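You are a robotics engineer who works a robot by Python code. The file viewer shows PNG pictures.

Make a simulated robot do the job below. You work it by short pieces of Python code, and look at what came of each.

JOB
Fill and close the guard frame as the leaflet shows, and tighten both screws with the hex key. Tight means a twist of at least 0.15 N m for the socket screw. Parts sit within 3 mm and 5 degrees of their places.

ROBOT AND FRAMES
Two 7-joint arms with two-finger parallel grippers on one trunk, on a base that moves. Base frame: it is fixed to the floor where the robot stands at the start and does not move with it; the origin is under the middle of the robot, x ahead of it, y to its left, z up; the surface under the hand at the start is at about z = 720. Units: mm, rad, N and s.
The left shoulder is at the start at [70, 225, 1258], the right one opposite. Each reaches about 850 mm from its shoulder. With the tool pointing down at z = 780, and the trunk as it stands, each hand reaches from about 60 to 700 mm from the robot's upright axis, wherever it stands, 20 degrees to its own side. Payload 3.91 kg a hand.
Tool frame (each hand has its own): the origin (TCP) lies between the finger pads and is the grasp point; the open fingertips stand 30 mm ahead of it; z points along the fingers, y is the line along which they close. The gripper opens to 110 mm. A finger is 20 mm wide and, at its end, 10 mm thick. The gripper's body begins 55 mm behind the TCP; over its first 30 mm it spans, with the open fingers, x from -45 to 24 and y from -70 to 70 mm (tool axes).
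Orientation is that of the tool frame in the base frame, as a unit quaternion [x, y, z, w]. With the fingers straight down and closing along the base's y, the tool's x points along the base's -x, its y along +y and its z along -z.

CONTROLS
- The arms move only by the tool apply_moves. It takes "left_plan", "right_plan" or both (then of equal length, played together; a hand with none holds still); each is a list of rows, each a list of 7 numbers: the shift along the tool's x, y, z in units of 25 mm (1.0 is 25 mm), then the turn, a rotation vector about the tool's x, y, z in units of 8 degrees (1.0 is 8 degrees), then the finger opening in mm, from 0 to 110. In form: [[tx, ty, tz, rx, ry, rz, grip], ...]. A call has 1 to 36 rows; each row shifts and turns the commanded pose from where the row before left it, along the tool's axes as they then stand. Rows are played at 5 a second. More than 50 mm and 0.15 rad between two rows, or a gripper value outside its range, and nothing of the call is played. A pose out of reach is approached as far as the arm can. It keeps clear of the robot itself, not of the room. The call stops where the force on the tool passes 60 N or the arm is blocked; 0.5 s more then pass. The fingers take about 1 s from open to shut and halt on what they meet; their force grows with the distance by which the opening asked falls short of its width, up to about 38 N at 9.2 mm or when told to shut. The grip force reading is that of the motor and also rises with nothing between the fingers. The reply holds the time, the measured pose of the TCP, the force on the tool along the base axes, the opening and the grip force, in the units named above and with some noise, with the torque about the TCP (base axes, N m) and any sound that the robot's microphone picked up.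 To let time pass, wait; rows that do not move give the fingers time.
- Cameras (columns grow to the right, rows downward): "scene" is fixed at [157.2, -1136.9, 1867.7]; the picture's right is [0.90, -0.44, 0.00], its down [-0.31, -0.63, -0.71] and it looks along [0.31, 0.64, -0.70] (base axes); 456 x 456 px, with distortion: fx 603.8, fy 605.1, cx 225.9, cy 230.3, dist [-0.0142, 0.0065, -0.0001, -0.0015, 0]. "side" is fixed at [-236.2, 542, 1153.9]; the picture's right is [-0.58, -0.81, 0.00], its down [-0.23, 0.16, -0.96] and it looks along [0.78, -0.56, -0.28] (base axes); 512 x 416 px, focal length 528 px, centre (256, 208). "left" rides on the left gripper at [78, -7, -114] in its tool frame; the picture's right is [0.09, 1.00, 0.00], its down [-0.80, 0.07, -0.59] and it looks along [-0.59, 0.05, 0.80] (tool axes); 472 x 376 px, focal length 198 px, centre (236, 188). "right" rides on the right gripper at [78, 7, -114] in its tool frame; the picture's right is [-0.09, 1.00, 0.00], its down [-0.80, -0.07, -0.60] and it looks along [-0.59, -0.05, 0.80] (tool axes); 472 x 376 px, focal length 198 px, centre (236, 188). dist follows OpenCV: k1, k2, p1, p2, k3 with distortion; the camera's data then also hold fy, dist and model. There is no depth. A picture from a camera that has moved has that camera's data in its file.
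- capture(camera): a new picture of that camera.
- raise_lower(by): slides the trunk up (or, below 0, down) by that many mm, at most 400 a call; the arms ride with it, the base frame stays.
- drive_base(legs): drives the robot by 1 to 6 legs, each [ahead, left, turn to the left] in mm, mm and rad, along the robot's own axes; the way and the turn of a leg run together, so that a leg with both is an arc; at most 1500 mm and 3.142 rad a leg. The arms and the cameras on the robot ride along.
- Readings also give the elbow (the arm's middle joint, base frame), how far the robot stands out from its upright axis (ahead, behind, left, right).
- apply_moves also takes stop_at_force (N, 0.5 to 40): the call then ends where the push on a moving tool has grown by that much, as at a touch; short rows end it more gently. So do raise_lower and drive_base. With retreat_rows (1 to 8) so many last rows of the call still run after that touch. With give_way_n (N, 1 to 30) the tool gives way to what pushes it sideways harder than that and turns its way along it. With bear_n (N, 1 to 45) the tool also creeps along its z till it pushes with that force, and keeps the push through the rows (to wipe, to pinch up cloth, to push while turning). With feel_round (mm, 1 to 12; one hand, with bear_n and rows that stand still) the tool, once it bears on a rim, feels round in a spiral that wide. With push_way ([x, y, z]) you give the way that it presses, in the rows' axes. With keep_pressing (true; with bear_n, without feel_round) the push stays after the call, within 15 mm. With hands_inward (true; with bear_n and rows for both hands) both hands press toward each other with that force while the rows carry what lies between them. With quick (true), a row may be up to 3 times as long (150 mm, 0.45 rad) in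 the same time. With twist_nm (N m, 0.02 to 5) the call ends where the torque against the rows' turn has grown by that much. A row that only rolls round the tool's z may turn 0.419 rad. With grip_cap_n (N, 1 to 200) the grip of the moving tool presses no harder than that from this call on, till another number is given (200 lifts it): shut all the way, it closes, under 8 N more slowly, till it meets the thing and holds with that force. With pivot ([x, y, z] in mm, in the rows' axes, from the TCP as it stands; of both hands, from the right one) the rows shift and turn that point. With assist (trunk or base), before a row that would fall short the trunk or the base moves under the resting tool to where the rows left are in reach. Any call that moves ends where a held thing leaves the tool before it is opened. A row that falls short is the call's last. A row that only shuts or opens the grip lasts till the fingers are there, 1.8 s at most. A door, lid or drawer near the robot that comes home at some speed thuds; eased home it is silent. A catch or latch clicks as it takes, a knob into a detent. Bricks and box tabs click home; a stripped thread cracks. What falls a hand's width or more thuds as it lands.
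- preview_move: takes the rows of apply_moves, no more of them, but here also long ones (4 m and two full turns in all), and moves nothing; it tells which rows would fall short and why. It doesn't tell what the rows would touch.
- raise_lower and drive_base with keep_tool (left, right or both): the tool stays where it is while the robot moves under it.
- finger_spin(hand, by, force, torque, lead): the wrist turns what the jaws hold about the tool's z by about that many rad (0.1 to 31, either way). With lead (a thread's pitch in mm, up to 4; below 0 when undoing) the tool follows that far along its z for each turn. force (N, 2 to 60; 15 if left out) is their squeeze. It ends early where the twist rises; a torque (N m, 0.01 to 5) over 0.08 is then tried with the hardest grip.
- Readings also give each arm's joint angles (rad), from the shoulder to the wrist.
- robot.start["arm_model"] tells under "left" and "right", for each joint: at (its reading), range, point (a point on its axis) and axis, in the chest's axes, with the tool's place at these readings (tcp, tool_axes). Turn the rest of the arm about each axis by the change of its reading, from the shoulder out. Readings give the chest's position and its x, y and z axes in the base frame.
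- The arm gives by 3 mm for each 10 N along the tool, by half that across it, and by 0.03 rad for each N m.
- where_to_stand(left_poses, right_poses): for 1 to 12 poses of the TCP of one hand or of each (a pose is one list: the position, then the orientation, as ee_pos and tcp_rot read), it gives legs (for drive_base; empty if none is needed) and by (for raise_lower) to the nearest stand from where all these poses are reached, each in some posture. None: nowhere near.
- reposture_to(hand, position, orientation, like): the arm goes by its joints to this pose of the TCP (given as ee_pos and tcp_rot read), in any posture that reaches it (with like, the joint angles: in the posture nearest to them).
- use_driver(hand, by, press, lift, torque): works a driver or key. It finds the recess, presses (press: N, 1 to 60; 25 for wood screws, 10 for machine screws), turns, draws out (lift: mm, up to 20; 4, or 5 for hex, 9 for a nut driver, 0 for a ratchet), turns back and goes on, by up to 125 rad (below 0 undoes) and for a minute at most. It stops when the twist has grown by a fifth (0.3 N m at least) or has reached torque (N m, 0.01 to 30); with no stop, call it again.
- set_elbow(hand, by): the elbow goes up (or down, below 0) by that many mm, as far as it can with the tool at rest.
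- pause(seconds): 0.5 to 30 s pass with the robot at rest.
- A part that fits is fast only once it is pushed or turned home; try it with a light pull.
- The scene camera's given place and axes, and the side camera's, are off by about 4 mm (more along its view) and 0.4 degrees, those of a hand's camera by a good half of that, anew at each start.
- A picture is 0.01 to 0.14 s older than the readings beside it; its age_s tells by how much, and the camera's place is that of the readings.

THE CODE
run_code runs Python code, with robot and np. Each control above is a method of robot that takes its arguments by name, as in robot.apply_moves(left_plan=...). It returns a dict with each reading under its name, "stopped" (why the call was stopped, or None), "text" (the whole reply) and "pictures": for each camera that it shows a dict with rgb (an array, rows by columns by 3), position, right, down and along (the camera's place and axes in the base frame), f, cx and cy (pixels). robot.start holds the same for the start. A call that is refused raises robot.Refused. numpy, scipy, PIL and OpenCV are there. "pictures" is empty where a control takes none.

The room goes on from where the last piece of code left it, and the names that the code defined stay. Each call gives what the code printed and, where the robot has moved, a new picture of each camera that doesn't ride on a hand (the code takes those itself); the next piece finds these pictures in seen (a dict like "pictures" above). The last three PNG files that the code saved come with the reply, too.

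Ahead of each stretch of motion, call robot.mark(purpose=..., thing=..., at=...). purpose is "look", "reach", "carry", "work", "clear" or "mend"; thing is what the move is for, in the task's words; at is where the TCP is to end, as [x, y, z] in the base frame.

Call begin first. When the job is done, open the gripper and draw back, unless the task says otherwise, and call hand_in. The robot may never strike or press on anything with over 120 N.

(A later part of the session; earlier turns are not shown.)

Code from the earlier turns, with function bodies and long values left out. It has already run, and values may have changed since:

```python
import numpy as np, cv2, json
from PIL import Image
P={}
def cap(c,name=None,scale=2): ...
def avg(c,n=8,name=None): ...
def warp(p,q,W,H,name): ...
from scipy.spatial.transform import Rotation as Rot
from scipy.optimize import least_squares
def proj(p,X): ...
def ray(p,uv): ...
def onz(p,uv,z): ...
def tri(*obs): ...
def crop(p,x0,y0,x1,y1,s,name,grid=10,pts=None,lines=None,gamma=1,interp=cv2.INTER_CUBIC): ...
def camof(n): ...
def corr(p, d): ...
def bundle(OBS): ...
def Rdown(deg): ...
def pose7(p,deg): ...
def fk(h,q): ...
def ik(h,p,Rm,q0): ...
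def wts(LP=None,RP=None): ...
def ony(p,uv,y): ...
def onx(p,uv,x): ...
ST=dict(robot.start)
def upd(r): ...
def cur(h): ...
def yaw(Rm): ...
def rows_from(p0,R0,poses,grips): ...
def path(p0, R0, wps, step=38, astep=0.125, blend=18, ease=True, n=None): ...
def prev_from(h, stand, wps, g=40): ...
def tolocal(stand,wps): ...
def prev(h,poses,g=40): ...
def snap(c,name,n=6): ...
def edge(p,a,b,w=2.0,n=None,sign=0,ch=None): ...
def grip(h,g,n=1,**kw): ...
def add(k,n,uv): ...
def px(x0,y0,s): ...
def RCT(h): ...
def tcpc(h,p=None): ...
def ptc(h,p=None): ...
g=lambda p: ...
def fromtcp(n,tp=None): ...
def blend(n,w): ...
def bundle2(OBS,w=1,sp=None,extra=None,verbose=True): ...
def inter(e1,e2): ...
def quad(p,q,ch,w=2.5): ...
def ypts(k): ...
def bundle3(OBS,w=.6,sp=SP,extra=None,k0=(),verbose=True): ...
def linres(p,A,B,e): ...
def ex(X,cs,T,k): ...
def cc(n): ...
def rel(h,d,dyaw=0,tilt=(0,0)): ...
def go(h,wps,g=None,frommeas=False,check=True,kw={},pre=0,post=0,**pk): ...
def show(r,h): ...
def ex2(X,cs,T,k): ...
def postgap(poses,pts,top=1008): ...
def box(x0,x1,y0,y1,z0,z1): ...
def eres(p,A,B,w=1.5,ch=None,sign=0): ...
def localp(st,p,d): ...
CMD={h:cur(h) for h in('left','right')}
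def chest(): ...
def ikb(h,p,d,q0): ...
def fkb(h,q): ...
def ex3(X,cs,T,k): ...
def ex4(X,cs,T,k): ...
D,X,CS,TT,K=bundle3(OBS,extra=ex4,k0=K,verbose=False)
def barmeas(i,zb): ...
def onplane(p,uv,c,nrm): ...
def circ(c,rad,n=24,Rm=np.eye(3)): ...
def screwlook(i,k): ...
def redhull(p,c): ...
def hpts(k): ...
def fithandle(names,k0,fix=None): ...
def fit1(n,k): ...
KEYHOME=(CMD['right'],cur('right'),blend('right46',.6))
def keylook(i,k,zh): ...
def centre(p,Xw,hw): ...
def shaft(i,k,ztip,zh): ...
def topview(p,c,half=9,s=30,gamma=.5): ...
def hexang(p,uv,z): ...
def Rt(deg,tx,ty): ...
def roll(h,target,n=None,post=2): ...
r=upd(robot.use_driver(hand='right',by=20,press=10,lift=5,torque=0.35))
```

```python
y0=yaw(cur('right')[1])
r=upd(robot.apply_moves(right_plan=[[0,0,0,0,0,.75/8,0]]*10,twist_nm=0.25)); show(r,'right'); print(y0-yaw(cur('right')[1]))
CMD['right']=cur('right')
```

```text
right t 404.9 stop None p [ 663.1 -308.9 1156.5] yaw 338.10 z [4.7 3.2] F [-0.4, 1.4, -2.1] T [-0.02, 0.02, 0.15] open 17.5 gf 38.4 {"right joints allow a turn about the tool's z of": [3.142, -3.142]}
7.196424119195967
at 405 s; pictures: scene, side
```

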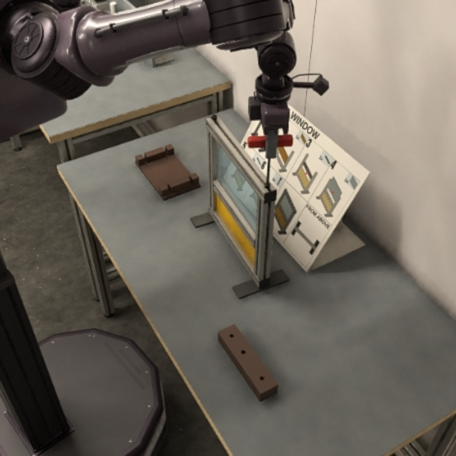

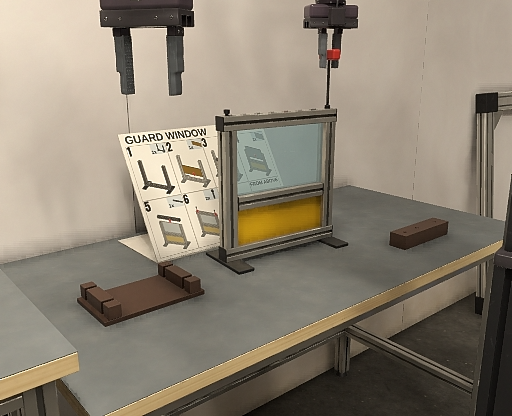

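```python
snap('right','right56')
y0=yaw(cur('right')[1])
r=upd(robot.apply_moves(right_plan=[[0,0,.03/25,0,0,1./8,0]]*15,twist_nm=0.17)); show(r,'right'); print(y0-yaw(cur('right')[1]))
CMD['right']=cur('right'); snap('right','right57'); snap('side','side57'); snap('scene','scene57'); barmeas('57',1007.4)
Image.fromarray(np.hstack([crop(cc('right'+i),195,100,270,220,6,None) for i in('55','56','57')])).save('a.png')
```

```text
right t 405.8 stop stopped in row 3 (right hand): the torque grew by the amount asked; the commanded pose is now the measured one p [ 663.1 -308.6 1156.5] yaw 337.51 z [ 2.  -0.4] F [-0.2, 0.9, -0.6] T [0.0, 0.02, 0.11] open 17.5 gf 38.2 {"right joints allow a turn about the tool's z of": [3.142, -3.142]}
0.5837796876878656
side px/mm [-0.29 -0.05] [-0.36  0.03]
 side 1 bar -0.36 post -0.13
 side -1 bar -0.19 post -0.37
 side bottom [array([-0.02, -0.26]), array([-0.02, -0.24])]
scene px/mm [ 0.39 -0.12] [-0.2  -0.24] [ 0.01 -0.35]
 scene cap side 1 [-0.27 -0.02] top/bot [-0.09 -0.28]
 scene cap side -1 [-0.2  -0.01] top/bot [-0.15 -0.48]
 scene low cap side 1 [-0.02 -0.  ] top/bot [0.5  1.37]
 scene low cap side -1 [-0. -0.] top/bot [-0.24 -0.67]
 scene post slot [0.07 0.  ] [-0.27 -0.02] [0.2  0.02]
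at 406 s; pictures: scene, side, a.png
```

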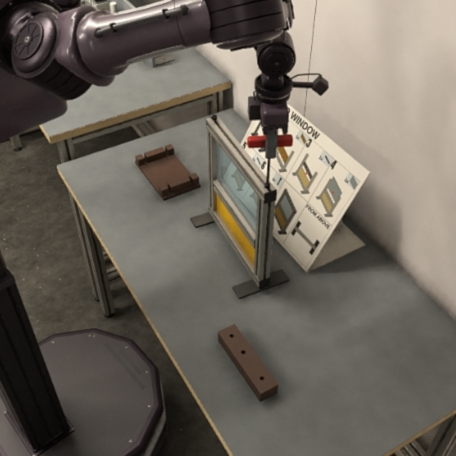

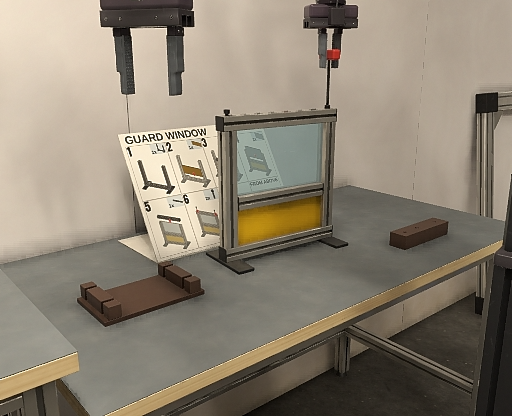

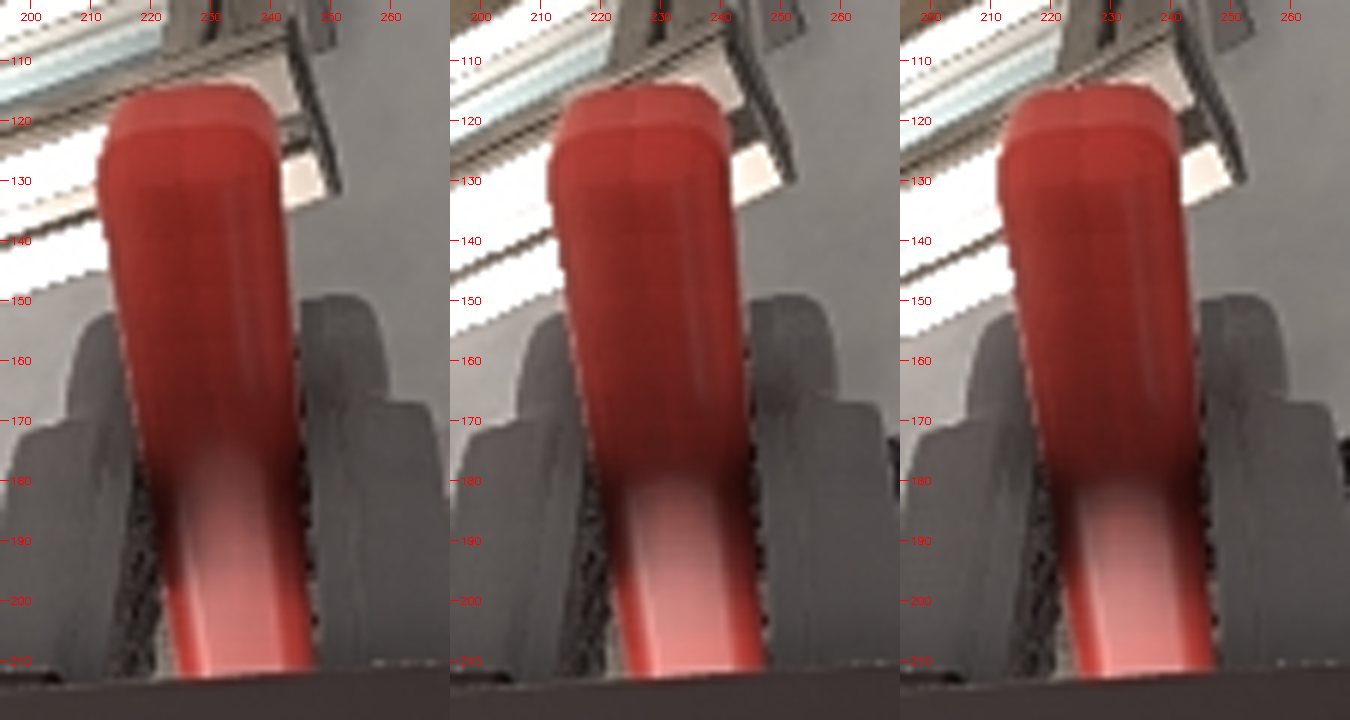

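```python
import inspect
print(cur('right'), yaw(cur('right')[1]))
print(KEYHOME)
```

```text
(array([ 663.1, -308.6, 1156.5]), array([[ 0.92, -0.38,  0.  ],
       [-0.38, -0.92, -0.  ],
       [ 0.  , -0.  , -1.  ]])) 337.5149266847167
((array([ 523.3, -558.8,  841. ]), array([[ 1.  ,  0.06,  0.  ],
       [ 0.06, -1.  ,  0.  ],
       [ 0.  , -0.  , -1.  ]])), (array([ 525.8, -557.6,  841.2]), array([[ 1.  ,  0.06,  0.  ],
       [ 0.06, -1.  ,  0.  ],
       [ 0.  , -0.  , -1.  ]])), (array([ 526.21, -558.24,  841.01]), array([[ 1.  ,  0.06,  0.  ],
       [ 0.06, -1.  ,  0.  ],
       [ 0.  , -0.  , -1.  ]])))
at 406 s; pictures: none, as the robot has not moved
```

```python
np.set_printoptions(precision=2,suppress=True,linewidth=170)
p0,R0=cur('right')
print(ST['right_joint angles'], ST['chest position'])
print([j['range'] for j in robot.start['arm_model']['right']['joints']] if 'joints' in robot.start['arm_model']['right'] else robot.start['arm_model']['right'].keys())
for yw in (280,310,340,10,40):
    poses=path(p0,R0,[((663,-308.6,1200),338),((668,-38,1200),yw),((668,-38,1175),yw)])
    print(yw,len(poses),prev('right',poses,0)[:700]);print()
```

```text
[-0.827, 2.201, 0.574, 1.967, -1.084, 0.239, -0.051] [165.2, -113.6, 1431.6]
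dict_keys(['at', 'range', 'point', 'axis', 'slides', 'tcp', 'tool_axes'])
280 12 right hand would fall short: row 8, 9, 10, 11, 12 (row 8: joint 1, 2 at its end (1 is at the shoulder); short by 20.0 mm and 0.07 rad; another posture of the arm reaches the last pose; with assist the robot looks for a place from which the rows are in reach)

310 11 right hand would fall short: row 7, 8, 9, 10, 11 (row 7: joint 1, 2 at its end (1 is at the shoulder); short by 9.0 mm and 0.017 rad; another posture of the arm reaches the last pose; with assist the robot looks for a place from which the rows are in reach)

340 11 right hand would fall short: row 7, 8, 9, 10, 11 (row 7: joint 1, 2 at its end (1 is at the shoulder); short by 9.0 mm and 0.0 rad; another posture of the arm reaches the last pose; with assist the robot looks for a place from which the rows are in reach)

10 11 right hand would fall short: row 7, 8, 9, 10, 11 (row 7: joint 1, 2 at its end (1 is at the shoulder); short by 9.0 mm and 0.017 rad; another posture of the arm reaches the last pose; with assist the robot looks for a place from which the rows are in reach)

40 13 right hand would fall short: row 9, 10, 11, 12, 13 (row 9: joint 1, 2 at its end (1 is at the shoulder); short by 28.0 mm and 0.105 rad; another posture of the arm reaches the last pose; with assist the robot looks for a place from which the rows are in reach)
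at 406 s; pictures: scene, side
```

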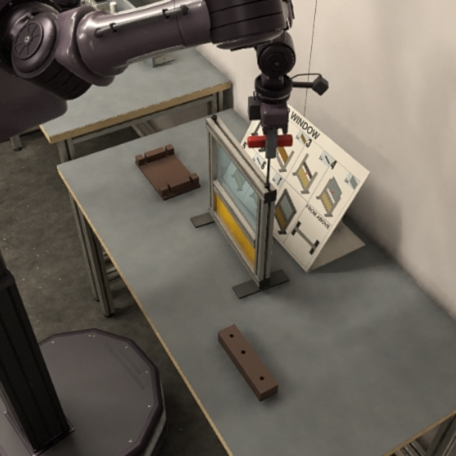

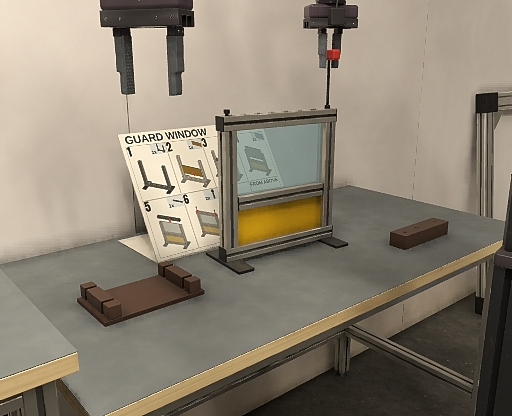

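```python
am=robot.start['arm_model']['right']; print(np.array(am['range']))
q0=np.array(ST['right_joint angles'])
r0=ikb('right',(663,-308.6,1200),338,q0); print(r0)
for z in (1171,1200):
  for yw in (320,290,260,230):
    r1=ikb('right',(668,-38,z),yw,[2.1,0.2,-2.1,1.55,-1.15,0.45,0.7]); print(z,yw,r1)
print(ST['right_elbow'] if 'right_elbow' in ST else [k for k in ST])
```

```text
[[-1.15  2.97]
 [-0.4   2.57]
 [-2.57  2.57]
 [ 0.03  2.51]
 [-1.47  1.47]
 [-2.01  2.01]
 [-3.    3.  ]]
(array([-0.65,  2.28,  0.46,  1.98, -1.06,  0.38, -0.04]), np.float64(0.01897674260205307), np.float64(0.284700763694405))
1171 320 (array([ 1.96,  0.22, -2.12,  1.53, -1.13,  0.4 ,  0.67]), np.float64(0.010116502968261342), np.float64(0.3396105137046248))
1171 290 (array([ 1.96,  0.22, -2.12,  1.53, -1.13,  0.4 ,  1.19]), np.float64(0.010108411820097089), np.float64(0.3385734122921853))
1171 260 (array([ 1.96,  0.22, -2.12,  1.53, -1.13,  0.4 ,  1.71]), np.float64(0.010107262441493486), np.float64(0.33443134166629274))
1171 230 (array([ 1.94,  0.23, -2.1 ,  1.52, -1.15,  0.38,  2.23]), np.float64(0.010933264314555557), np.float64(0.31536302535392435))
1200 320 (array([ 2.04,  0.22, -2.13,  1.55, -1.13,  0.47,  0.68]), np.float64(0.010440135005631391), np.float64(0.33784849098671765))
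1200 290 (array([ 2.04,  0.22, -2.13,  1.54, -1.13,  0.47,  1.2 ]), np.float64(0.010417327240657694), np.float64(0.3368053940031601))
1200 260 (array([ 2.04,  0.22, -2.13,  1.54, -1.13,  0.47,  1.73]), np.float64(0.010354858878093334), np.float64(0.33257343304344045))
1200 230 (array([ 2.02,  0.23, -2.11,  1.54, -1.15,  0.45,  2.24]), np.float64(0.01092632991706083), np.float64(0.3132370252166634))
[483.7, -508.7, 1545.8]
at 406 s; pictures: none, as the robot has not moved
```

```python
qa=r0[0]; qb=ikb('right',(668,-38,1200),320,[2.1,0.2,-2.1,1.55,-1.15,0.45,0.7])[0]
for t in np.linspace(0,1,11):
    a,Rm,pts=fkb('right',qa+t*(qb-qa)); print('%.1f'%t,a,'tip',a+Rm@[0,0,116.5],'z',Rm[:,2],'elbow',pts[3])
print(ST['chest axes'])
for dy in (0,100,150,200,270):
  for dz in (0,):
    st=(165.2,-113.6+dy,0.25,dz)
    out=[]
    (p,Rm),=tolocal(st,[((668,-38,1171),320)]); r=ikb('right',p,Rm,qa); print(dy,'screw',r)
  for dz in (0,-150,-300):
    st=(165.2,-113.6+dy,0.25,dz)
    (p,Rm),=tolocal(st,[((525.8,-557.6,841),3.55)]); r=ikb('right',p,Rm,qa); print('   ',dz,'home',r)
```

```text
0.0 [ 662.97 -308.58 1200.02] tip [ 662.98 -308.57 1083.51] z [ 0.  0. -1.] elbow [ 471.62 -494.61 1582.43]
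0.1 [ 674.83 -379.49 1212.24] tip [ 681.05 -366.73 1096.61] z [ 0.05  0.11 -0.99] elbow [ 419.99 -548.3  1562.67]
0.2 [ 669.76 -408.56 1196.39] tip [ 679.09 -377.23 1084.57] z [ 0.08  0.27 -0.96] elbow [ 384.14 -584.79 1516.33]
0.3 [ 664.88 -388.33 1166.22] tip [ 673.52 -336.01 1062.48] z [ 0.07  0.45 -0.89] elbow [ 373.54 -600.12 1456.09]
0.4 [ 664.42 -324.93 1141.47] tip [ 666.8  -253.96 1049.11] z [ 0.02  0.61 -0.79] elbow [ 390.84 -593.05 1397.94]
0.5 [ 661.72 -235.87 1134.5 ] tip [ 651.73 -153.33 1052.88] z [-0.09  0.71 -0.7 ] elbow [ 431.22 -565.31 1357.22]
0.6 [ 649.1  -143.96 1143.69] tip [ 623.31  -60.2  1066.92] z [-0.22  0.72 -0.66] elbow [ 483.8  -521.09 1344.84]
0.7 [ 628.17  -69.93 1157.46] tip [ 589.31    3.87 1076.11] z [-0.33  0.63 -0.7 ] elbow [ 534.46 -466.13 1364.85]
0.8 [ 613.    -26.77 1166.11] tip [ 571.41   27.49 1071.77] z [-0.36  0.47 -0.81] elbow [ 569.43 -406.55 1413.85]
0.9 [ 622.88  -17.7  1173.48] tip [ 594.33   10.72 1064.16] z [-0.25  0.24 -0.94] elbow [ 578.43 -347.75 1482.24]
1.0 [ 667.98  -37.99 1200.  ] tip [ 667.98  -37.98 1083.49] z [ 0.  0. -1.] elbow [ 556.74 -293.66 1556.7 ]
[[0.9684, 0.2493, -0.0035], [-0.2493, 0.9684, 0.0], [0.0034, 0.0008, 1.0]]
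0 screw (array([-1.15,  2.57,  1.06,  1.84, -0.98,  0.23,  0.66]), np.float64(63.9983307606539), np.float64(2.220446049250313e-16))
    0 home (array([-0.13,  1.29, -0.77,  1.37, -0.65, -0.12, -1.55]), np.float64(0.0028826896348066937), np.float64(0.8177316535392049))
    -150 home (array([-0.1 ,  1.84, -0.88,  1.85, -0.56,  0.03, -1.2 ]), np.float64(0.0010254075092143045), np.float64(0.6605154156717143))
    -300 home (array([ 0.49,  2.15, -1.05,  2.09, -0.92,  0.22, -1.22]), np.float64(0.006855508839794406), np.float64(0.4191428918804694))
100 screw (array([-1.15,  2.57,  1.02,  1.78, -1.17,  0.27,  0.55]), np.float64(6.181505778105653), np.float64(9.666933920016163e-12))
    0 home (array([-0.07,  1.27, -0.82,  1.05, -0.65,  0.12, -1.72]), np.float64(0.012609295425963972), np.float64(0.8192338902399218))
    -150 home (array([-0.12,  1.84, -0.98,  1.58, -0.46,  0.26, -1.34]), np.float64(0.0008006746571877251), np.float64(0.7236079158311939))
    -300 home (array([ 0.44,  2.14, -1.15,  1.79, -0.85,  0.37, -1.46]), np.float64(0.00410541336301436), np.float64(0.4226111253885767))
150 screw (array([-1.  ,  2.52,  0.81,  1.85, -1.06,  0.33,  0.52]), np.float64(0.058901052578154846), np.float64(0.04487319660028177))
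    0 home (array([ 0.17,  1.24, -1.16,  0.82, -0.6 ,  0.31, -1.74]), np.float64(0.0030883661312927062), np.float64(0.7810425445253438))
    -150 home (array([-0.15,  1.8 , -0.99,  1.41, -0.45,  0.38, -1.42]), np.float64(0.0006355402428999547), np.float64(0.7659867348722891))
    -300 home (array([ 0.34,  2.11, -1.16,  1.62, -0.79,  0.48, -1.54]), np.float64(0.003387596925898828), np.float64(0.4507504679931169))
200 screw (array([-0.9 ,  2.42,  0.68,  1.91, -1.03,  0.33,  0.43]), np.float64(0.03813797742121688), np.float64(0.1479908397654146))
    0 home (array([ 0.39,  1.12, -1.62,  0.48, -0.43,  0.6 , -1.62]), np.float64(0.01807551681156094), np.float64(0.4422290958372585))
    -150 home (array([-0.18,  1.72, -0.95,  1.19, -0.5 ,  0.49, -1.54]), np.float64(0.0009035156762751614), np.float64(0.8461141123008518))
    -300 home (array([ 0.2 ,  2.07, -1.14,  1.42, -0.71,  0.6 , -1.6 ]), np.float64(0.0026337608786800807), np.float64(0.49431751880555597))
270 screw (array([-0.75,  2.29,  0.47,  1.94, -1.01,  0.33,  0.27]), np.float64(0.021466432101578108), np.float64(0.27749270476794674))
    0 home (array([ 0.29,  0.98, -1.92,  0.12, -0.  ,  0.81, -1.19]), np.float64(26.934694386435417), np.float64(0.08957756495939806))
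    -150 home (array([ 0.54,  1.45, -1.49,  0.62, -0.82,  0.64, -1.96]), np.float64(0.01719906214185161), np.float64(0.587832104133685))
    -300 home (array([-0.08,  1.97, -1.08,  1.1 , -0.55,  0.82, -1.61]), np.float64(0.01458091764623083), np.float64(0.5936140051657124))
at 406 s; pictures: none, as the robot has not moved
```

```python
snap('scene','scene58'); snap('side','side58')
p=cc('scene58')
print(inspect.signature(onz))
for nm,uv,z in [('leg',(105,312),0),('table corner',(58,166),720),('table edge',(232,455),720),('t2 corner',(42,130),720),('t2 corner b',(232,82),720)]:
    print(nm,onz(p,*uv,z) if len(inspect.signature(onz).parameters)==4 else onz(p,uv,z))
print({k:v for k,v in ST.items() if 'stand' in k or 'out' in k})
ring=lambda c,r,z:[np.r_[c[0]+r*np.cos(a),c[1]+r*np.sin(a),z] for a in np.linspace(0,2*np.pi,24)]
crop(p,0,60,330,456,2.6,'a.png',pts=ring((165,-114),270,150)+ring((165,96),270,150),gamma=.6)
print(ST['text'])
```

```text
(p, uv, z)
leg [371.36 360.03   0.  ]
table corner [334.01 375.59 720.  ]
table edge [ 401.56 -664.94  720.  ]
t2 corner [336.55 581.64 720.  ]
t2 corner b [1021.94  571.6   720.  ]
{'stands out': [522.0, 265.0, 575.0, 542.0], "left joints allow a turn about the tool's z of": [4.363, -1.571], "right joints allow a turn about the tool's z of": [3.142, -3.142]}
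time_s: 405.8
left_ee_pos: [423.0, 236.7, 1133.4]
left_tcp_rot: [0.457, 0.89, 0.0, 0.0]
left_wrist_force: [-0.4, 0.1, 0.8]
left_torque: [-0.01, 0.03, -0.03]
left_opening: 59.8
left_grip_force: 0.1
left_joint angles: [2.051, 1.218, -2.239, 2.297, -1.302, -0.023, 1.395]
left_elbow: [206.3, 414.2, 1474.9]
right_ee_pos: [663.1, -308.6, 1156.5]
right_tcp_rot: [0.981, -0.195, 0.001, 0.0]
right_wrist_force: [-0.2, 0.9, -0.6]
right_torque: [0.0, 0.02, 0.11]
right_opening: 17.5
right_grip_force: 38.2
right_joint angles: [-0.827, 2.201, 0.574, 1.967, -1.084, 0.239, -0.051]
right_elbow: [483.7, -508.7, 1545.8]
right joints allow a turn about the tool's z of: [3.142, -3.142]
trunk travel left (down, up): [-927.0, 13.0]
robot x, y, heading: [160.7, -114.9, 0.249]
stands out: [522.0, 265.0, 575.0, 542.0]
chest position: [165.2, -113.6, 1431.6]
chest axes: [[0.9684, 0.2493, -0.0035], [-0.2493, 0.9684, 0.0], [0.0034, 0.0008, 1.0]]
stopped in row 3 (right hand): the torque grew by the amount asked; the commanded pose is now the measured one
at 406 s; pictures: a.png.png
```

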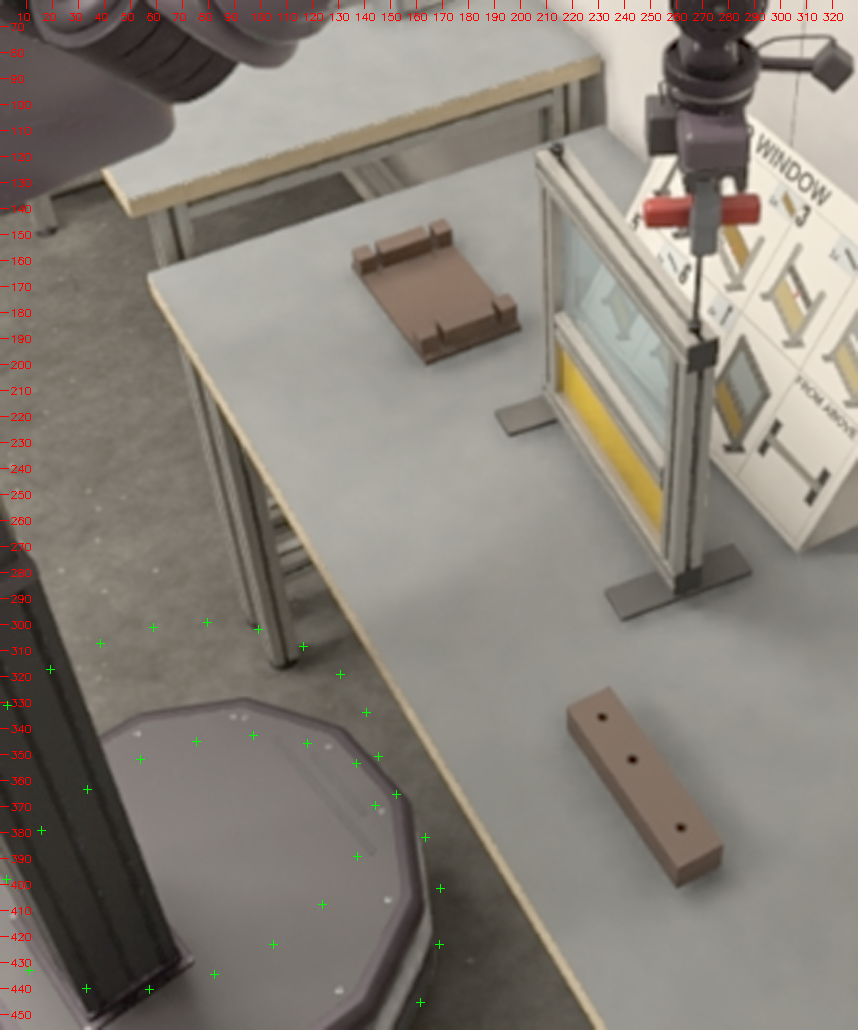

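```python
for dy,hd in ((0,.6),(0,.7),(0,.77),(80,.55),(100,.5),(120,.5)):
    st=(165.2,-113.6+dy,hd,0)
    (p,Rm),=tolocal(st,[((668,-38,1171),320)]); r=ikb('right',p,Rm,qa); print(dy,hd,'screw',r[0],'%.2f %.2f'%r[1:])
    (p,Rm),=tolocal(st,[((668,-38,1155),320)]); r=ikb('right',p,Rm,qa); print(dy,hd,'screw',r[0],'%.2f %.2f'%r[1:])
    (p,Rm),=tolocal(st,[((525.8,-557.6,841),3.55)]); r=ikb('right',p,Rm,qa); print('    home',r[0],'%.2f %.2f'%r[1:])
    w=tolocal(st,[((668,-38,1195),330),((668,-38,1155),330),((668,-38,1200),330),((540,-500,1150),3.55),((525.8,-557.6,900),3.55),((525.8,-557.6,841),3.55)])
    print('   ',prev('right',[((663,-308.6,1200),Rdown(338))]+w,0)[:300])
```

```text
0 0.6 screw [-0.94  2.46  0.74  1.91 -1.04  0.32  0.84] 0.05 0.11
0 0.6 screw [-0.98  2.47  0.73  1.9  -1.01  0.29  0.84] 0.05 0.10
    home [-0.28  1.49 -1.33  1.41  0.03  0.08 -1.05] 0.00 0.88
    every row is in reach
0 0.7 screw [-0.82  2.35  0.59  2.   -1.02  0.3   0.86] 0.03 0.22
0 0.7 screw [-0.86  2.35  0.58  1.99 -0.99  0.27  0.86] 0.03 0.21
    home [-0.34  1.46 -1.45  1.37  0.21  0.09 -0.93] 0.00 0.81
    right hand would fall short: row 5, 6 (row 5: joint 2 at its end (1 is at the shoulder); short by 67.0 mm and 0.07 rad; another posture of the arm reaches the last pose; with assist the robot looks for a place from which the rows are in reach)
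0 0.77 screw [-0.71  2.27  0.47  2.06 -1.01  0.29  0.87] 0.02 0.30
0 0.77 screw [-0.76  2.27  0.47  2.05 -0.98  0.25  0.87] 0.02 0.30
    home [-0.38  1.42 -1.52  1.33  0.33  0.09 -0.84] 0.00 0.77
    right hand would fall short: row 5, 6 (row 5: joint 2 at its end (1 is at the shoulder); short by 119.0 mm and 0.14 rad; another posture of the arm reaches the last pose; with assist the robot looks for a place from which the rows are in reach)
80 0.55 screw [-0.8   2.33  0.58  2.03 -1.02  0.3   0.72] 0.03 0.23
80 0.55 screw [-0.84  2.34  0.57  2.02 -0.99  0.26  0.72] 0.03 0.23
    home [-0.29  1.43 -1.33  1.16  0.06  0.28 -1.1 ] 0.00 0.86
    every row is in reach
100 0.5 screw [-0.81  2.35  0.6   2.02 -1.02  0.3   0.68] 0.03 0.22
100 0.5 screw [-0.86  2.35  0.59  2.01 -0.99  0.27  0.68] 0.03 0.21
    home [-0.4   1.4  -1.09  1.09 -0.08  0.32 -1.24] 0.01 0.75
    every row is in reach
120 0.5 screw [-0.76  2.3   0.53  2.04 -1.01  0.29  0.64] 0.02 0.26
120 0.5 screw [-0.8   2.31  0.52  2.03 -0.98  0.26  0.64] 0.02 0.26
    home [-0.28  1.38 -1.27  1.   -0.02  0.38 -1.2 ] 0.00 0.87
    every row is in reach
at 406 s; pictures: scene, side
```

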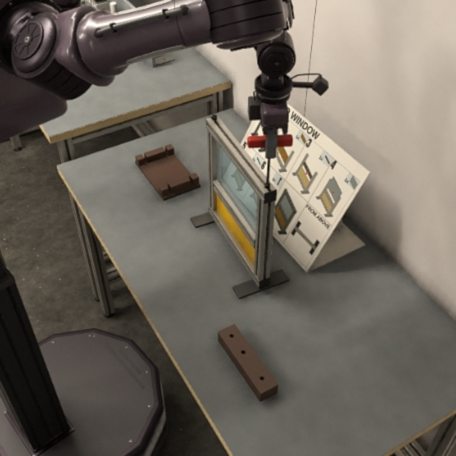

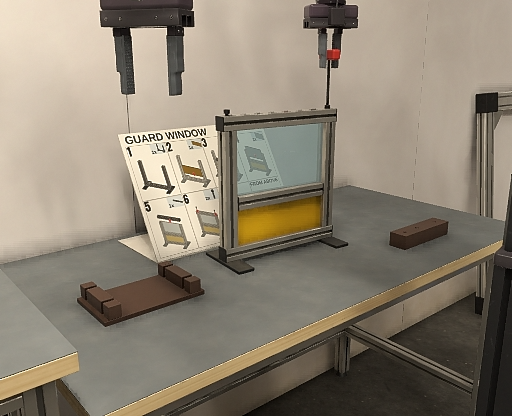

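```python
st=(165.2-25,-113.6+105,.56,0)
w=tolocal(st,[((668,-38,1195),330),((668,-38,1155),330),((668,-38,1200),330),((540,-500,1150),3.55),((525.8,-557.6,900),3.55),((525.8,-557.6,841),3.55)])
print(prev('right',[((663,-308.6,1200),Rdown(338))]+w,0)[:300]); print(ikb('right',*w[-1],qa))
robot.mark(purpose='carry',thing='hex key, out of the right screw and over to the left screw',at=[668,-38,1171])
a=rel('right',[0,0,0],2.0); b=rel('right',[0,0,3],3.5); c=rel('right',[0,0,36],3.5)
p0,R0=CMD['right']
poses=[a,b,rel('right',[0,0,8],3.5),rel('right',[0,0,17],3.5),rel('right',[0,0,29],3.5),c]
rows=rows_from(p0,R0,poses,[0]*len(poses))
r=upd(robot.apply_moves(right_plan=rows,stop_at_force=8)); CMD['right']=c if not r['stopped'] else cur('right'); show(r,'right')
```

```text
every row is in reach
(array([-0.39,  1.37, -1.15,  0.99, -0.02,  0.39, -1.16]), np.float64(0.007284907845460082), np.float64(0.7650393451120774))
right t 407.9 stop None p [ 661.9 -307.6 1193.2] yaw 341.11 z [2.3 1.6] F [0.2, -0.5, -0.8] T [0.01, 0.0, 0.02] open 17.5 gf 37.9 {"right joints allow a turn about the tool's z of": [3.142, -2.967]}
at 408 s; pictures: scene, side
```

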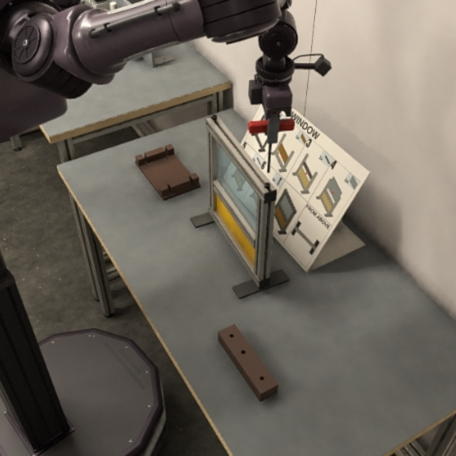

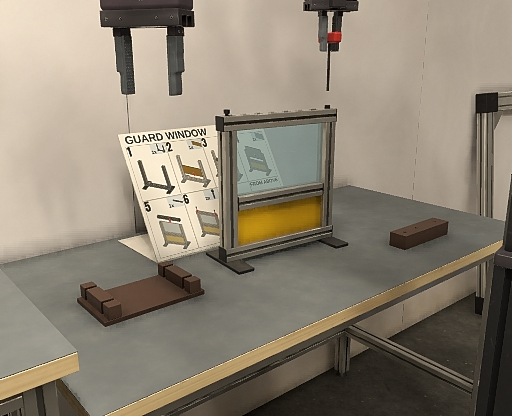

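```python
r=upd(robot.drive_base(legs=[[16,108.5,0.31]])); show(r,'right'); print(r['robot x, y, heading'])
CMD['right']=cur('right'); CMD['left']=cur('left')
keylook('59','pL',1050); barmeas('59',1007.4)
```

```text
right t 409.9 stop None p [ 668.1  -39.6 1193.1] yaw 358.85 z [4. 2.] F [0.2, -0.8, -0.3] T [0.0, -0.04, -0.05] open 17.5 gf 38.1 {}
[134.9, -10.0, 0.561]
  by camera [ 669.71  -39.33 1195.25] yaw 358.74 z [4.7 1.5]
tip by readings [ 669.25  -39.29 1077.46]
side px/mm [-0.29 -0.05] [-0.36  0.03]
 side 1 bar -0.39 post -0.14
 side -1 bar -0.19 post -0.36
 side bottom [array([-0.02, -0.2 ]), array([-0.02, -0.26])]
scene px/mm [ 0.39 -0.12] [-0.2  -0.24] [ 0.01 -0.35]
 scene cap side 1 [-0.25 -0.02] top/bot [-0.09 -0.28]
 scene cap side -1 [-0.2  -0.01] top/bot [-0.13 -0.42]
 scene low cap side 1 [-0.04 -0.  ] top/bot [0.52 1.41]
 scene low cap side -1 [-0. -0.] top/bot [-0.24 -0.67]
 scene post slot [0.08 0.01] [-0.27 -0.02] [0.24 0.02]
at 410 s; pictures: scene, side, b.png
```

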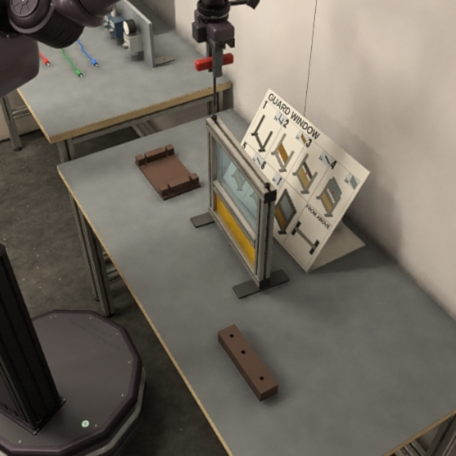

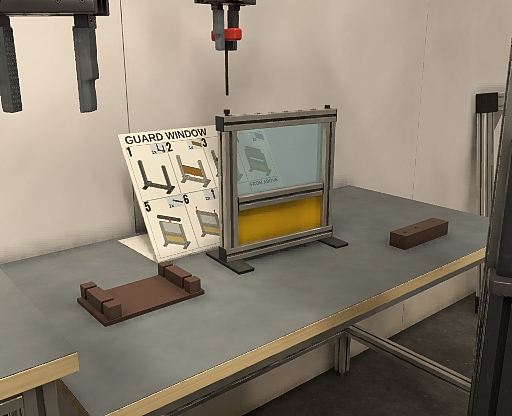

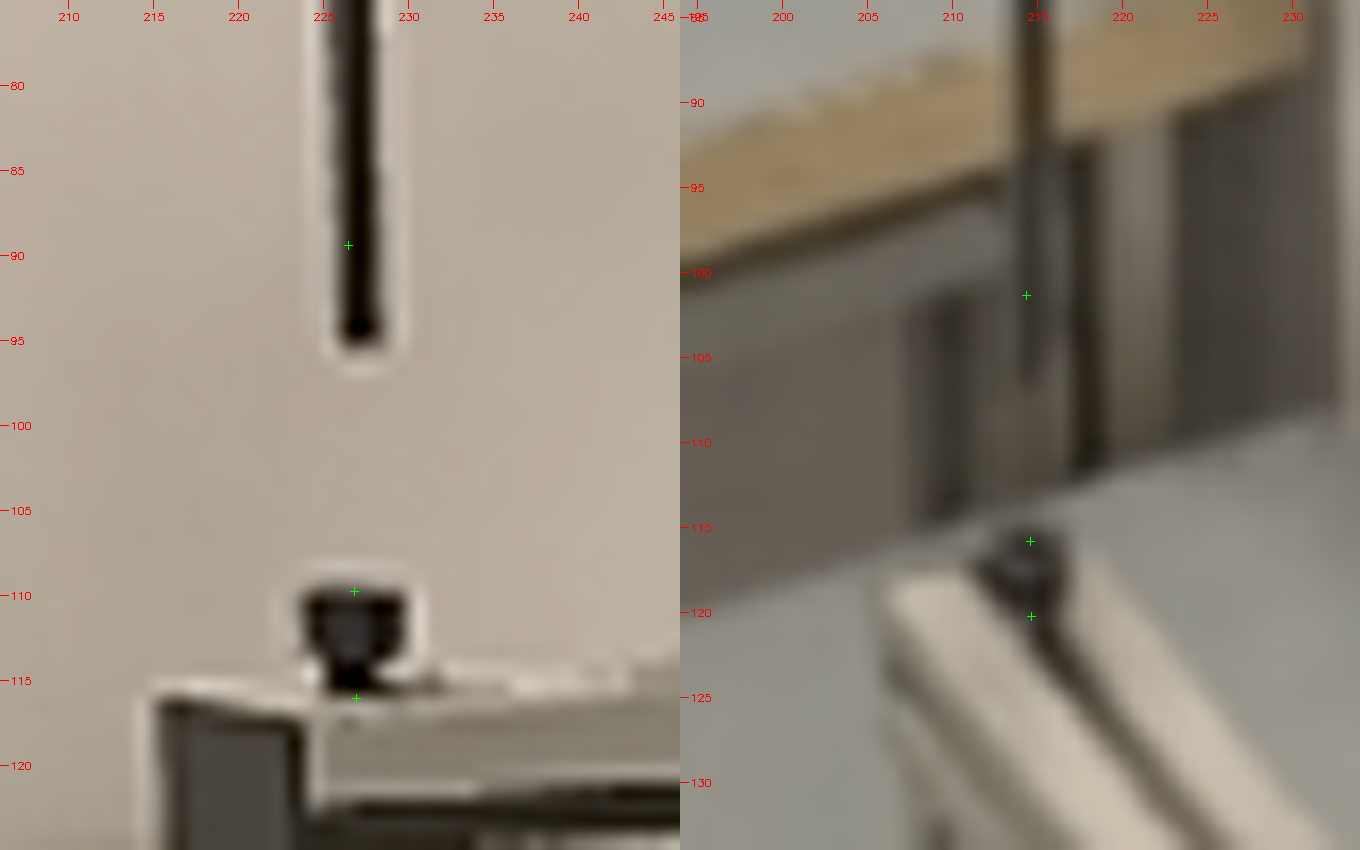

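```python
def lum(p): return (np.asarray(p['rgb'],float)@[.3,.59,.11])
def shaft2(i,k,ztip,bg='58',extra=4):
    c=X[k][:2]; out=[]; J=[]
    for cam in('side','scene'):
        p=cc(cam+i); I=np.mean([lum(P[cam+i])]+[lum(robot.capture(camera=cam)['pictures'][cam]) for _ in range(extra)],0); B=lum(P[cam+bg])
        zs=np.arange(ztip+5,ztip+68,.5); uv=np.array([proj(p,np.r_[c,z]) for z in zs])
        u0=int(uv[0,0]); v0,v1=int(uv[-1,1])+1,int(uv[0,1])
        g=np.median((I/B)[v0:v1,np.r_[u0-14:u0-6,u0+7:u0+15]]); B=B*g
        res=[]
        for v in range(v0,v1+1):
            u=np.interp(v,uv[::-1,1],uv[::-1,0]); z=np.interp(v,uv[::-1,1],zs[::-1])
            us=np.arange(int(round(u))-4,int(round(u))+5); kc=22
            al=(B[v,us]-I[v,us])/np.maximum(B[v,us]-kc,10); w=np.clip(al-.15,0,None)
            if w.sum()>.5: res.append((z,(w@us)/w.sum()-u,B[v,us[2:-2]].min()-kc))
        res=np.array(res); W=res[:,2]/res[:,2].max()
        f=least_squares(lambda q:W*(q[0]+q[1]*(res[:,0]-ztip)-res[:,1]),[0,0],loss='soft_l1',f_scale=.1).x; out.append(f)
        print(cam,np.round(res[::-1,1],2))
        b=np.r_[c,ztip]; J.append([(proj(p,b+e)-proj(p,b))[0] for e in np.eye(3)[:2]])
    out=np.array(out); Ji=np.linalg.inv(J)
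    print('px',out[:,0],'tip',Ji@out[:,0],'lean(z dir, mrad)',-1000*Ji@out[:,1],'J',np.array(J).ravel())
shaft('59','pL',1077,1050); shaft2('59','pL',1077)
```

```text
px [0.63 3.92] [np.float64(0.024999999999982148), np.float64(0.024999999999982148)] tip [ 7.28 -6.14] head [ 0.03 -0.08] tip-head [ 7.25 -6.07] lean(z dir, mrad) [116.26 -82.59]
code94:9: RuntimeWarning: divide by zero encountered in divide
  g=np.median((I/B)[v0:v1,np.r_[u0-14:u0-6,u0+7:u0+15]]); B=B*g
code94:9: RuntimeWarning: invalid value encountered in divide
  g=np.median((I/B)[v0:v1,np.r_[u0-14:u0-6,u0+7:u0+15]]); B=B*g
side [ 0.23  0.14  0.16  0.19  0.22  0.25  0.09  0.12  0.16 -0.05 -0.04 -0.    0.03 -0.07 -0.05 -0.02 -0.09 -0.08 -0.06 -0.04 -0.02 -0.    0.01  0.03  0.05  0.08 -0.02  0.01
  0.04 -0.04 -0.02 -0.02  0.  ]
scene [ 0.3   0.2  -0.1  -0.24 -0.18 -0.14 -0.1  -0.14 -0.17 -0.07  0.03  0.3   0.36  0.2   0.13  0.15  0.16  0.19  0.18  0.09  0.14  0.17  0.17  0.18]
px [ 0.15 -0.02] tip [-0.17 -0.25] lean(z dir, mrad) [-8.92 -1.58] J [-0.27 -0.42  0.38 -0.18]
at 410 s; pictures: none, as the robot has not moved
```

```python
src=inspect.getsource(shaft2).replace("(w@us)/w.sum()-u,","(w@us)/w.sum()+.5-u,").replace("(I/B)","(I/np.maximum(B,1))")
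exec(src)
r=go('right',[rel('right',[-0.3,2.1,-22],0,(-.004,-.002))],n=4,post=1)
keylook('60','pL',1050); shaft2('60','pL',1055)
```

```text
right t 411.3 stop None p [ 669.3  -40.1 1171.9] yaw 358.85 z [2. 4.] F [0.2, 0.3, -0.3] T [0.01, 0.0, -0.04] open 17.5 gf 38.4 {"right joints allow a turn about the tool's z of": [3.142, -2.967]}
   rows 5 err [ 1.5 -2.6  0.8] q [-0.78, 2.21, 0.565, 1.976, -1.1, 0.278, -0.108]
  by camera [ 670.18  -41.25 1172.47] yaw 358.71 z [1.8 1.9]
tip by readings [ 669.88  -40.19 1055.63]
side [0.45 0.47 0.46 0.48 0.49 0.52 0.39 0.39 0.44 0.25 0.28 0.3  0.33 0.35 0.25 0.29 0.31 0.24 0.26 0.28 0.3  0.31 0.33 0.35 0.36 0.39 0.4  0.44 0.34 0.36 0.39 0.31]
scene [-0.14 -0.12  0.02  0.05  0.03  0.25  0.6   1.07  1.07  0.73  0.38  0.32  0.27  0.36  0.42  0.39  0.42  0.53  0.63  0.88  0.87  0.72  0.67]
px [ 0.43 -0.07] tip [-0.51 -0.69] lean(z dir, mrad) [-26.42  12.77] J [-0.27 -0.42  0.38 -0.18]
at 411 s; pictures: scene, side, b.png
```

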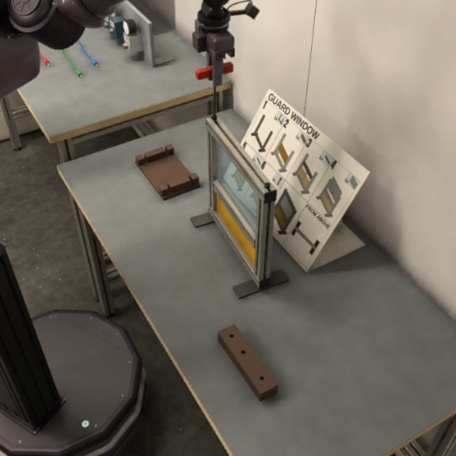

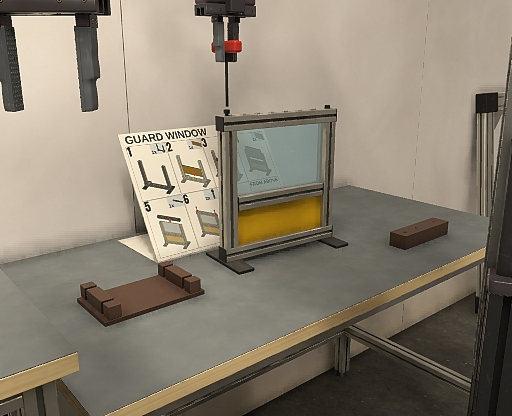

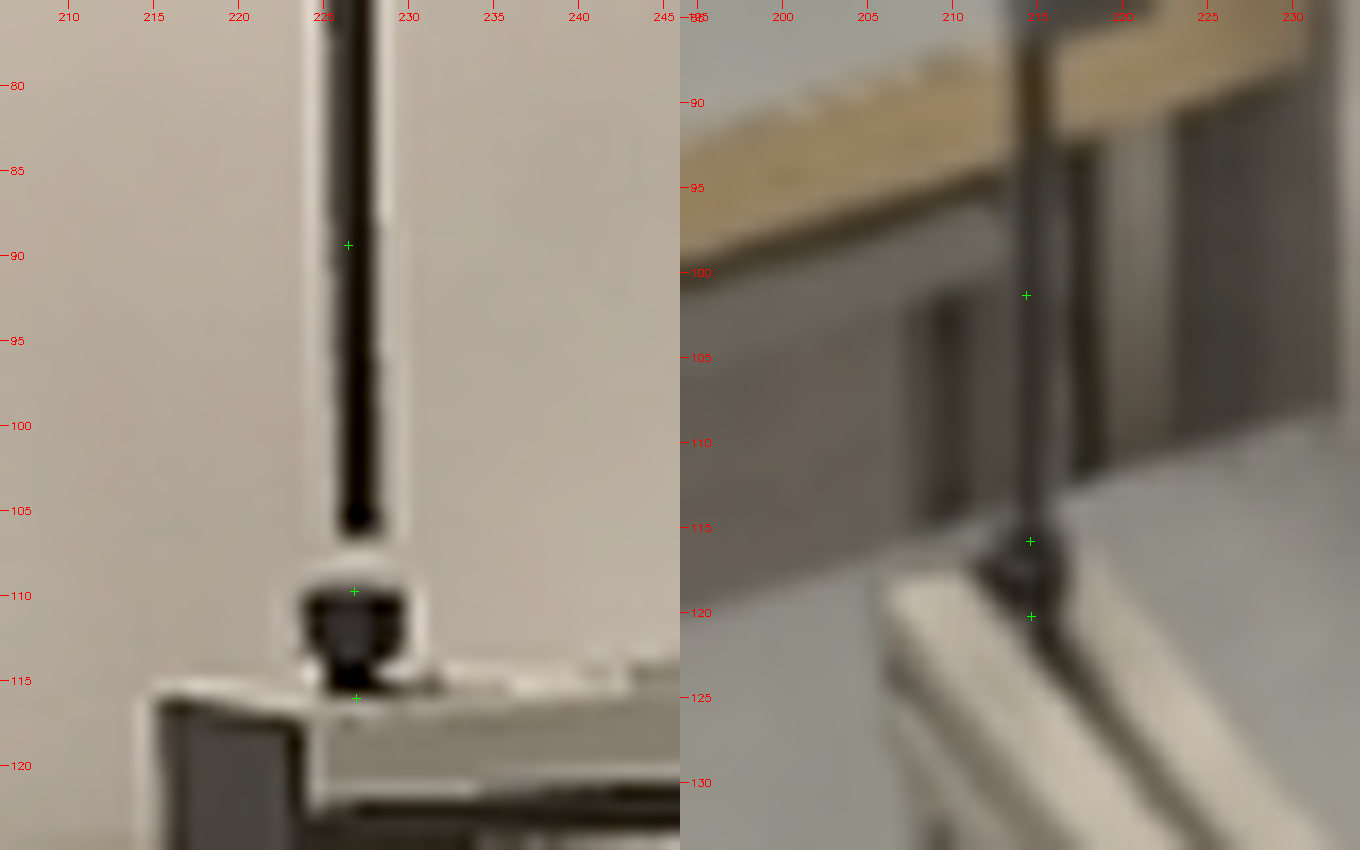

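```python
from scipy.special import erf
def scfit(i,k,ztip,bg='58'):
    c=X[k][:2]; p=cc('scene'+i); I=np.mean([lum(P['scene'+i])]+[lum(robot.capture(camera='scene')['pictures']['scene']) for _ in range(4)],0); B=lum(P['scene'+bg])
    zs=np.arange(ztip+5,ztip+72,.5); uv=np.array([proj(p,np.r_[c,z]) for z in zs]); u0=int(uv[0,0]); v0,v1=int(uv[-1,1])+1,int(uv[0,1])
    for a,b in ((v0,v1),(v0,v0+6),(v1-12,v1)):
        V,U=np.mgrid[a:b+1,u0-6:u0+7]; uc=np.interp(V+.5,uv[::-1,1],uv[::-1,0])
        def res(q):
            d=U+.5-uc-q[0]; al=.5*(erf((d+q[1])/q[2])-erf((d-q[1])/q[2]))
            return np.r_[(B[V,U]*q[4]*(1-al)+al*q[3]-I[V,U]).ravel(),(q[1]-1.3)*30,(q[2]-.8)*30]
        f=least_squares(res,[.3,1.3,.8,40,1]); print(a,b,f.x,np.std(f.fun))
scfit('60','pL',1055)
def handv(i,k,zh):
    p=cc('right'+i); a,Rm=tcpc('right',P['right'+i]); t=a+Rm@[0,0,116.5]; u,v=proj(p,t).astype(int)
    crop(p,u-25,v-25,u+25,v+25,18,'c',gamma=.7,grid=5)
handv('60','pL',1050)
```

```text
88 112 [ 0.55  1.16  0.97 30.26  1.01] 4.0359206492391415
88 94 [ 0.68  1.08  0.92 26.05  1.01] 2.82501466375632
100 112 [ 0.3   1.34  1.06 32.25  1.02] 3.533047270060736
at 411 s; pictures: c.png
```

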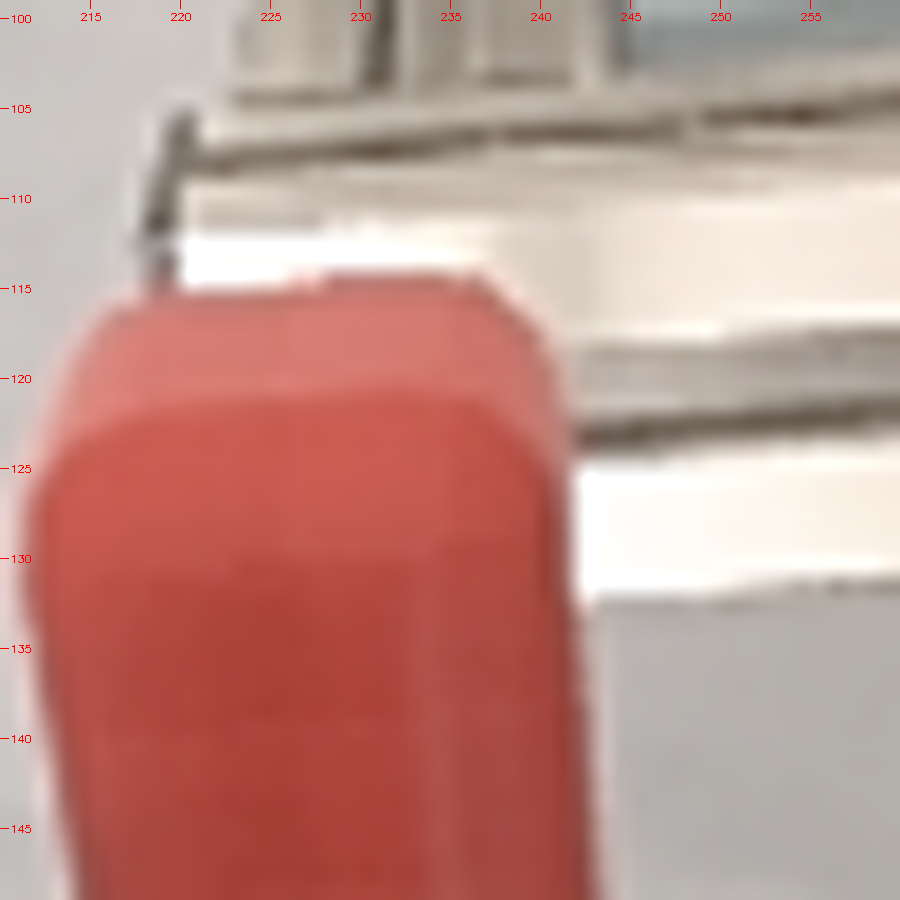

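```python
r=go('right',[rel('right',[-0.6,1.2,-1.2])],n=1,post=1)
keylook('61','pL',1050); shaft2('61','pL',1054); scfit('61','pL',1054)
```

```text
right t 411.9 stop None p [ 670.1  -37.3 1170.6] yaw 358.85 z [2. 4.] F [0.0, 0.4, -1.0] T [0.0, -0.02, -0.03] open 17.5 gf 37.9 {"right joints allow a turn about the tool's z of": [3.142, -2.967]}
   rows 2 err [ 2.9 -1.   0.7] q [-0.787, 2.217, 0.567, 1.976, -1.093, 0.274, -0.103]
  by camera [ 668.77  -38.3  1170.22] yaw 358.69 z [-0.1  2. ]
tip by readings [ 669.71  -37.33 1053.95]
side [-0.17 -0.16 -0.21 -0.19 -0.17 -0.16 -0.14 -0.12 -0.11 -0.09 -0.07 -0.05 -0.03 -0.02 -0.01  0.01  0.02 -0.14 -0.09 -0.06 -0.04 -0.02  0.    0.02  0.05  0.06  0.06  0.07
  0.08  0.09  0.12 -0.1 ]
scene [-0.19  0.5  -0.37 -0.44 -0.44 -0.28  0.41  0.96  0.86  0.57  0.1   0.01 -0.15 -0.1  -0.08 -0.12 -0.19 -0.28  0.01  0.41  0.34  0.14  0.14]
px [-0.21 -0.21] tip [-0.25  0.65] lean(z dir, mrad) [-7.1  15.38] J [-0.27 -0.42  0.38 -0.18]
89 112 [-0.07  0.93  1.12 13.48  1.02] 5.180382653027109
89 95 [ 0.09  1.18  0.67 36.67  1.01] 3.676516769534821
100 112 [-0.23  1.29  1.03 24.45  1.02] 4.945610615524962
at 412 s; pictures: scene, side, b.png
```

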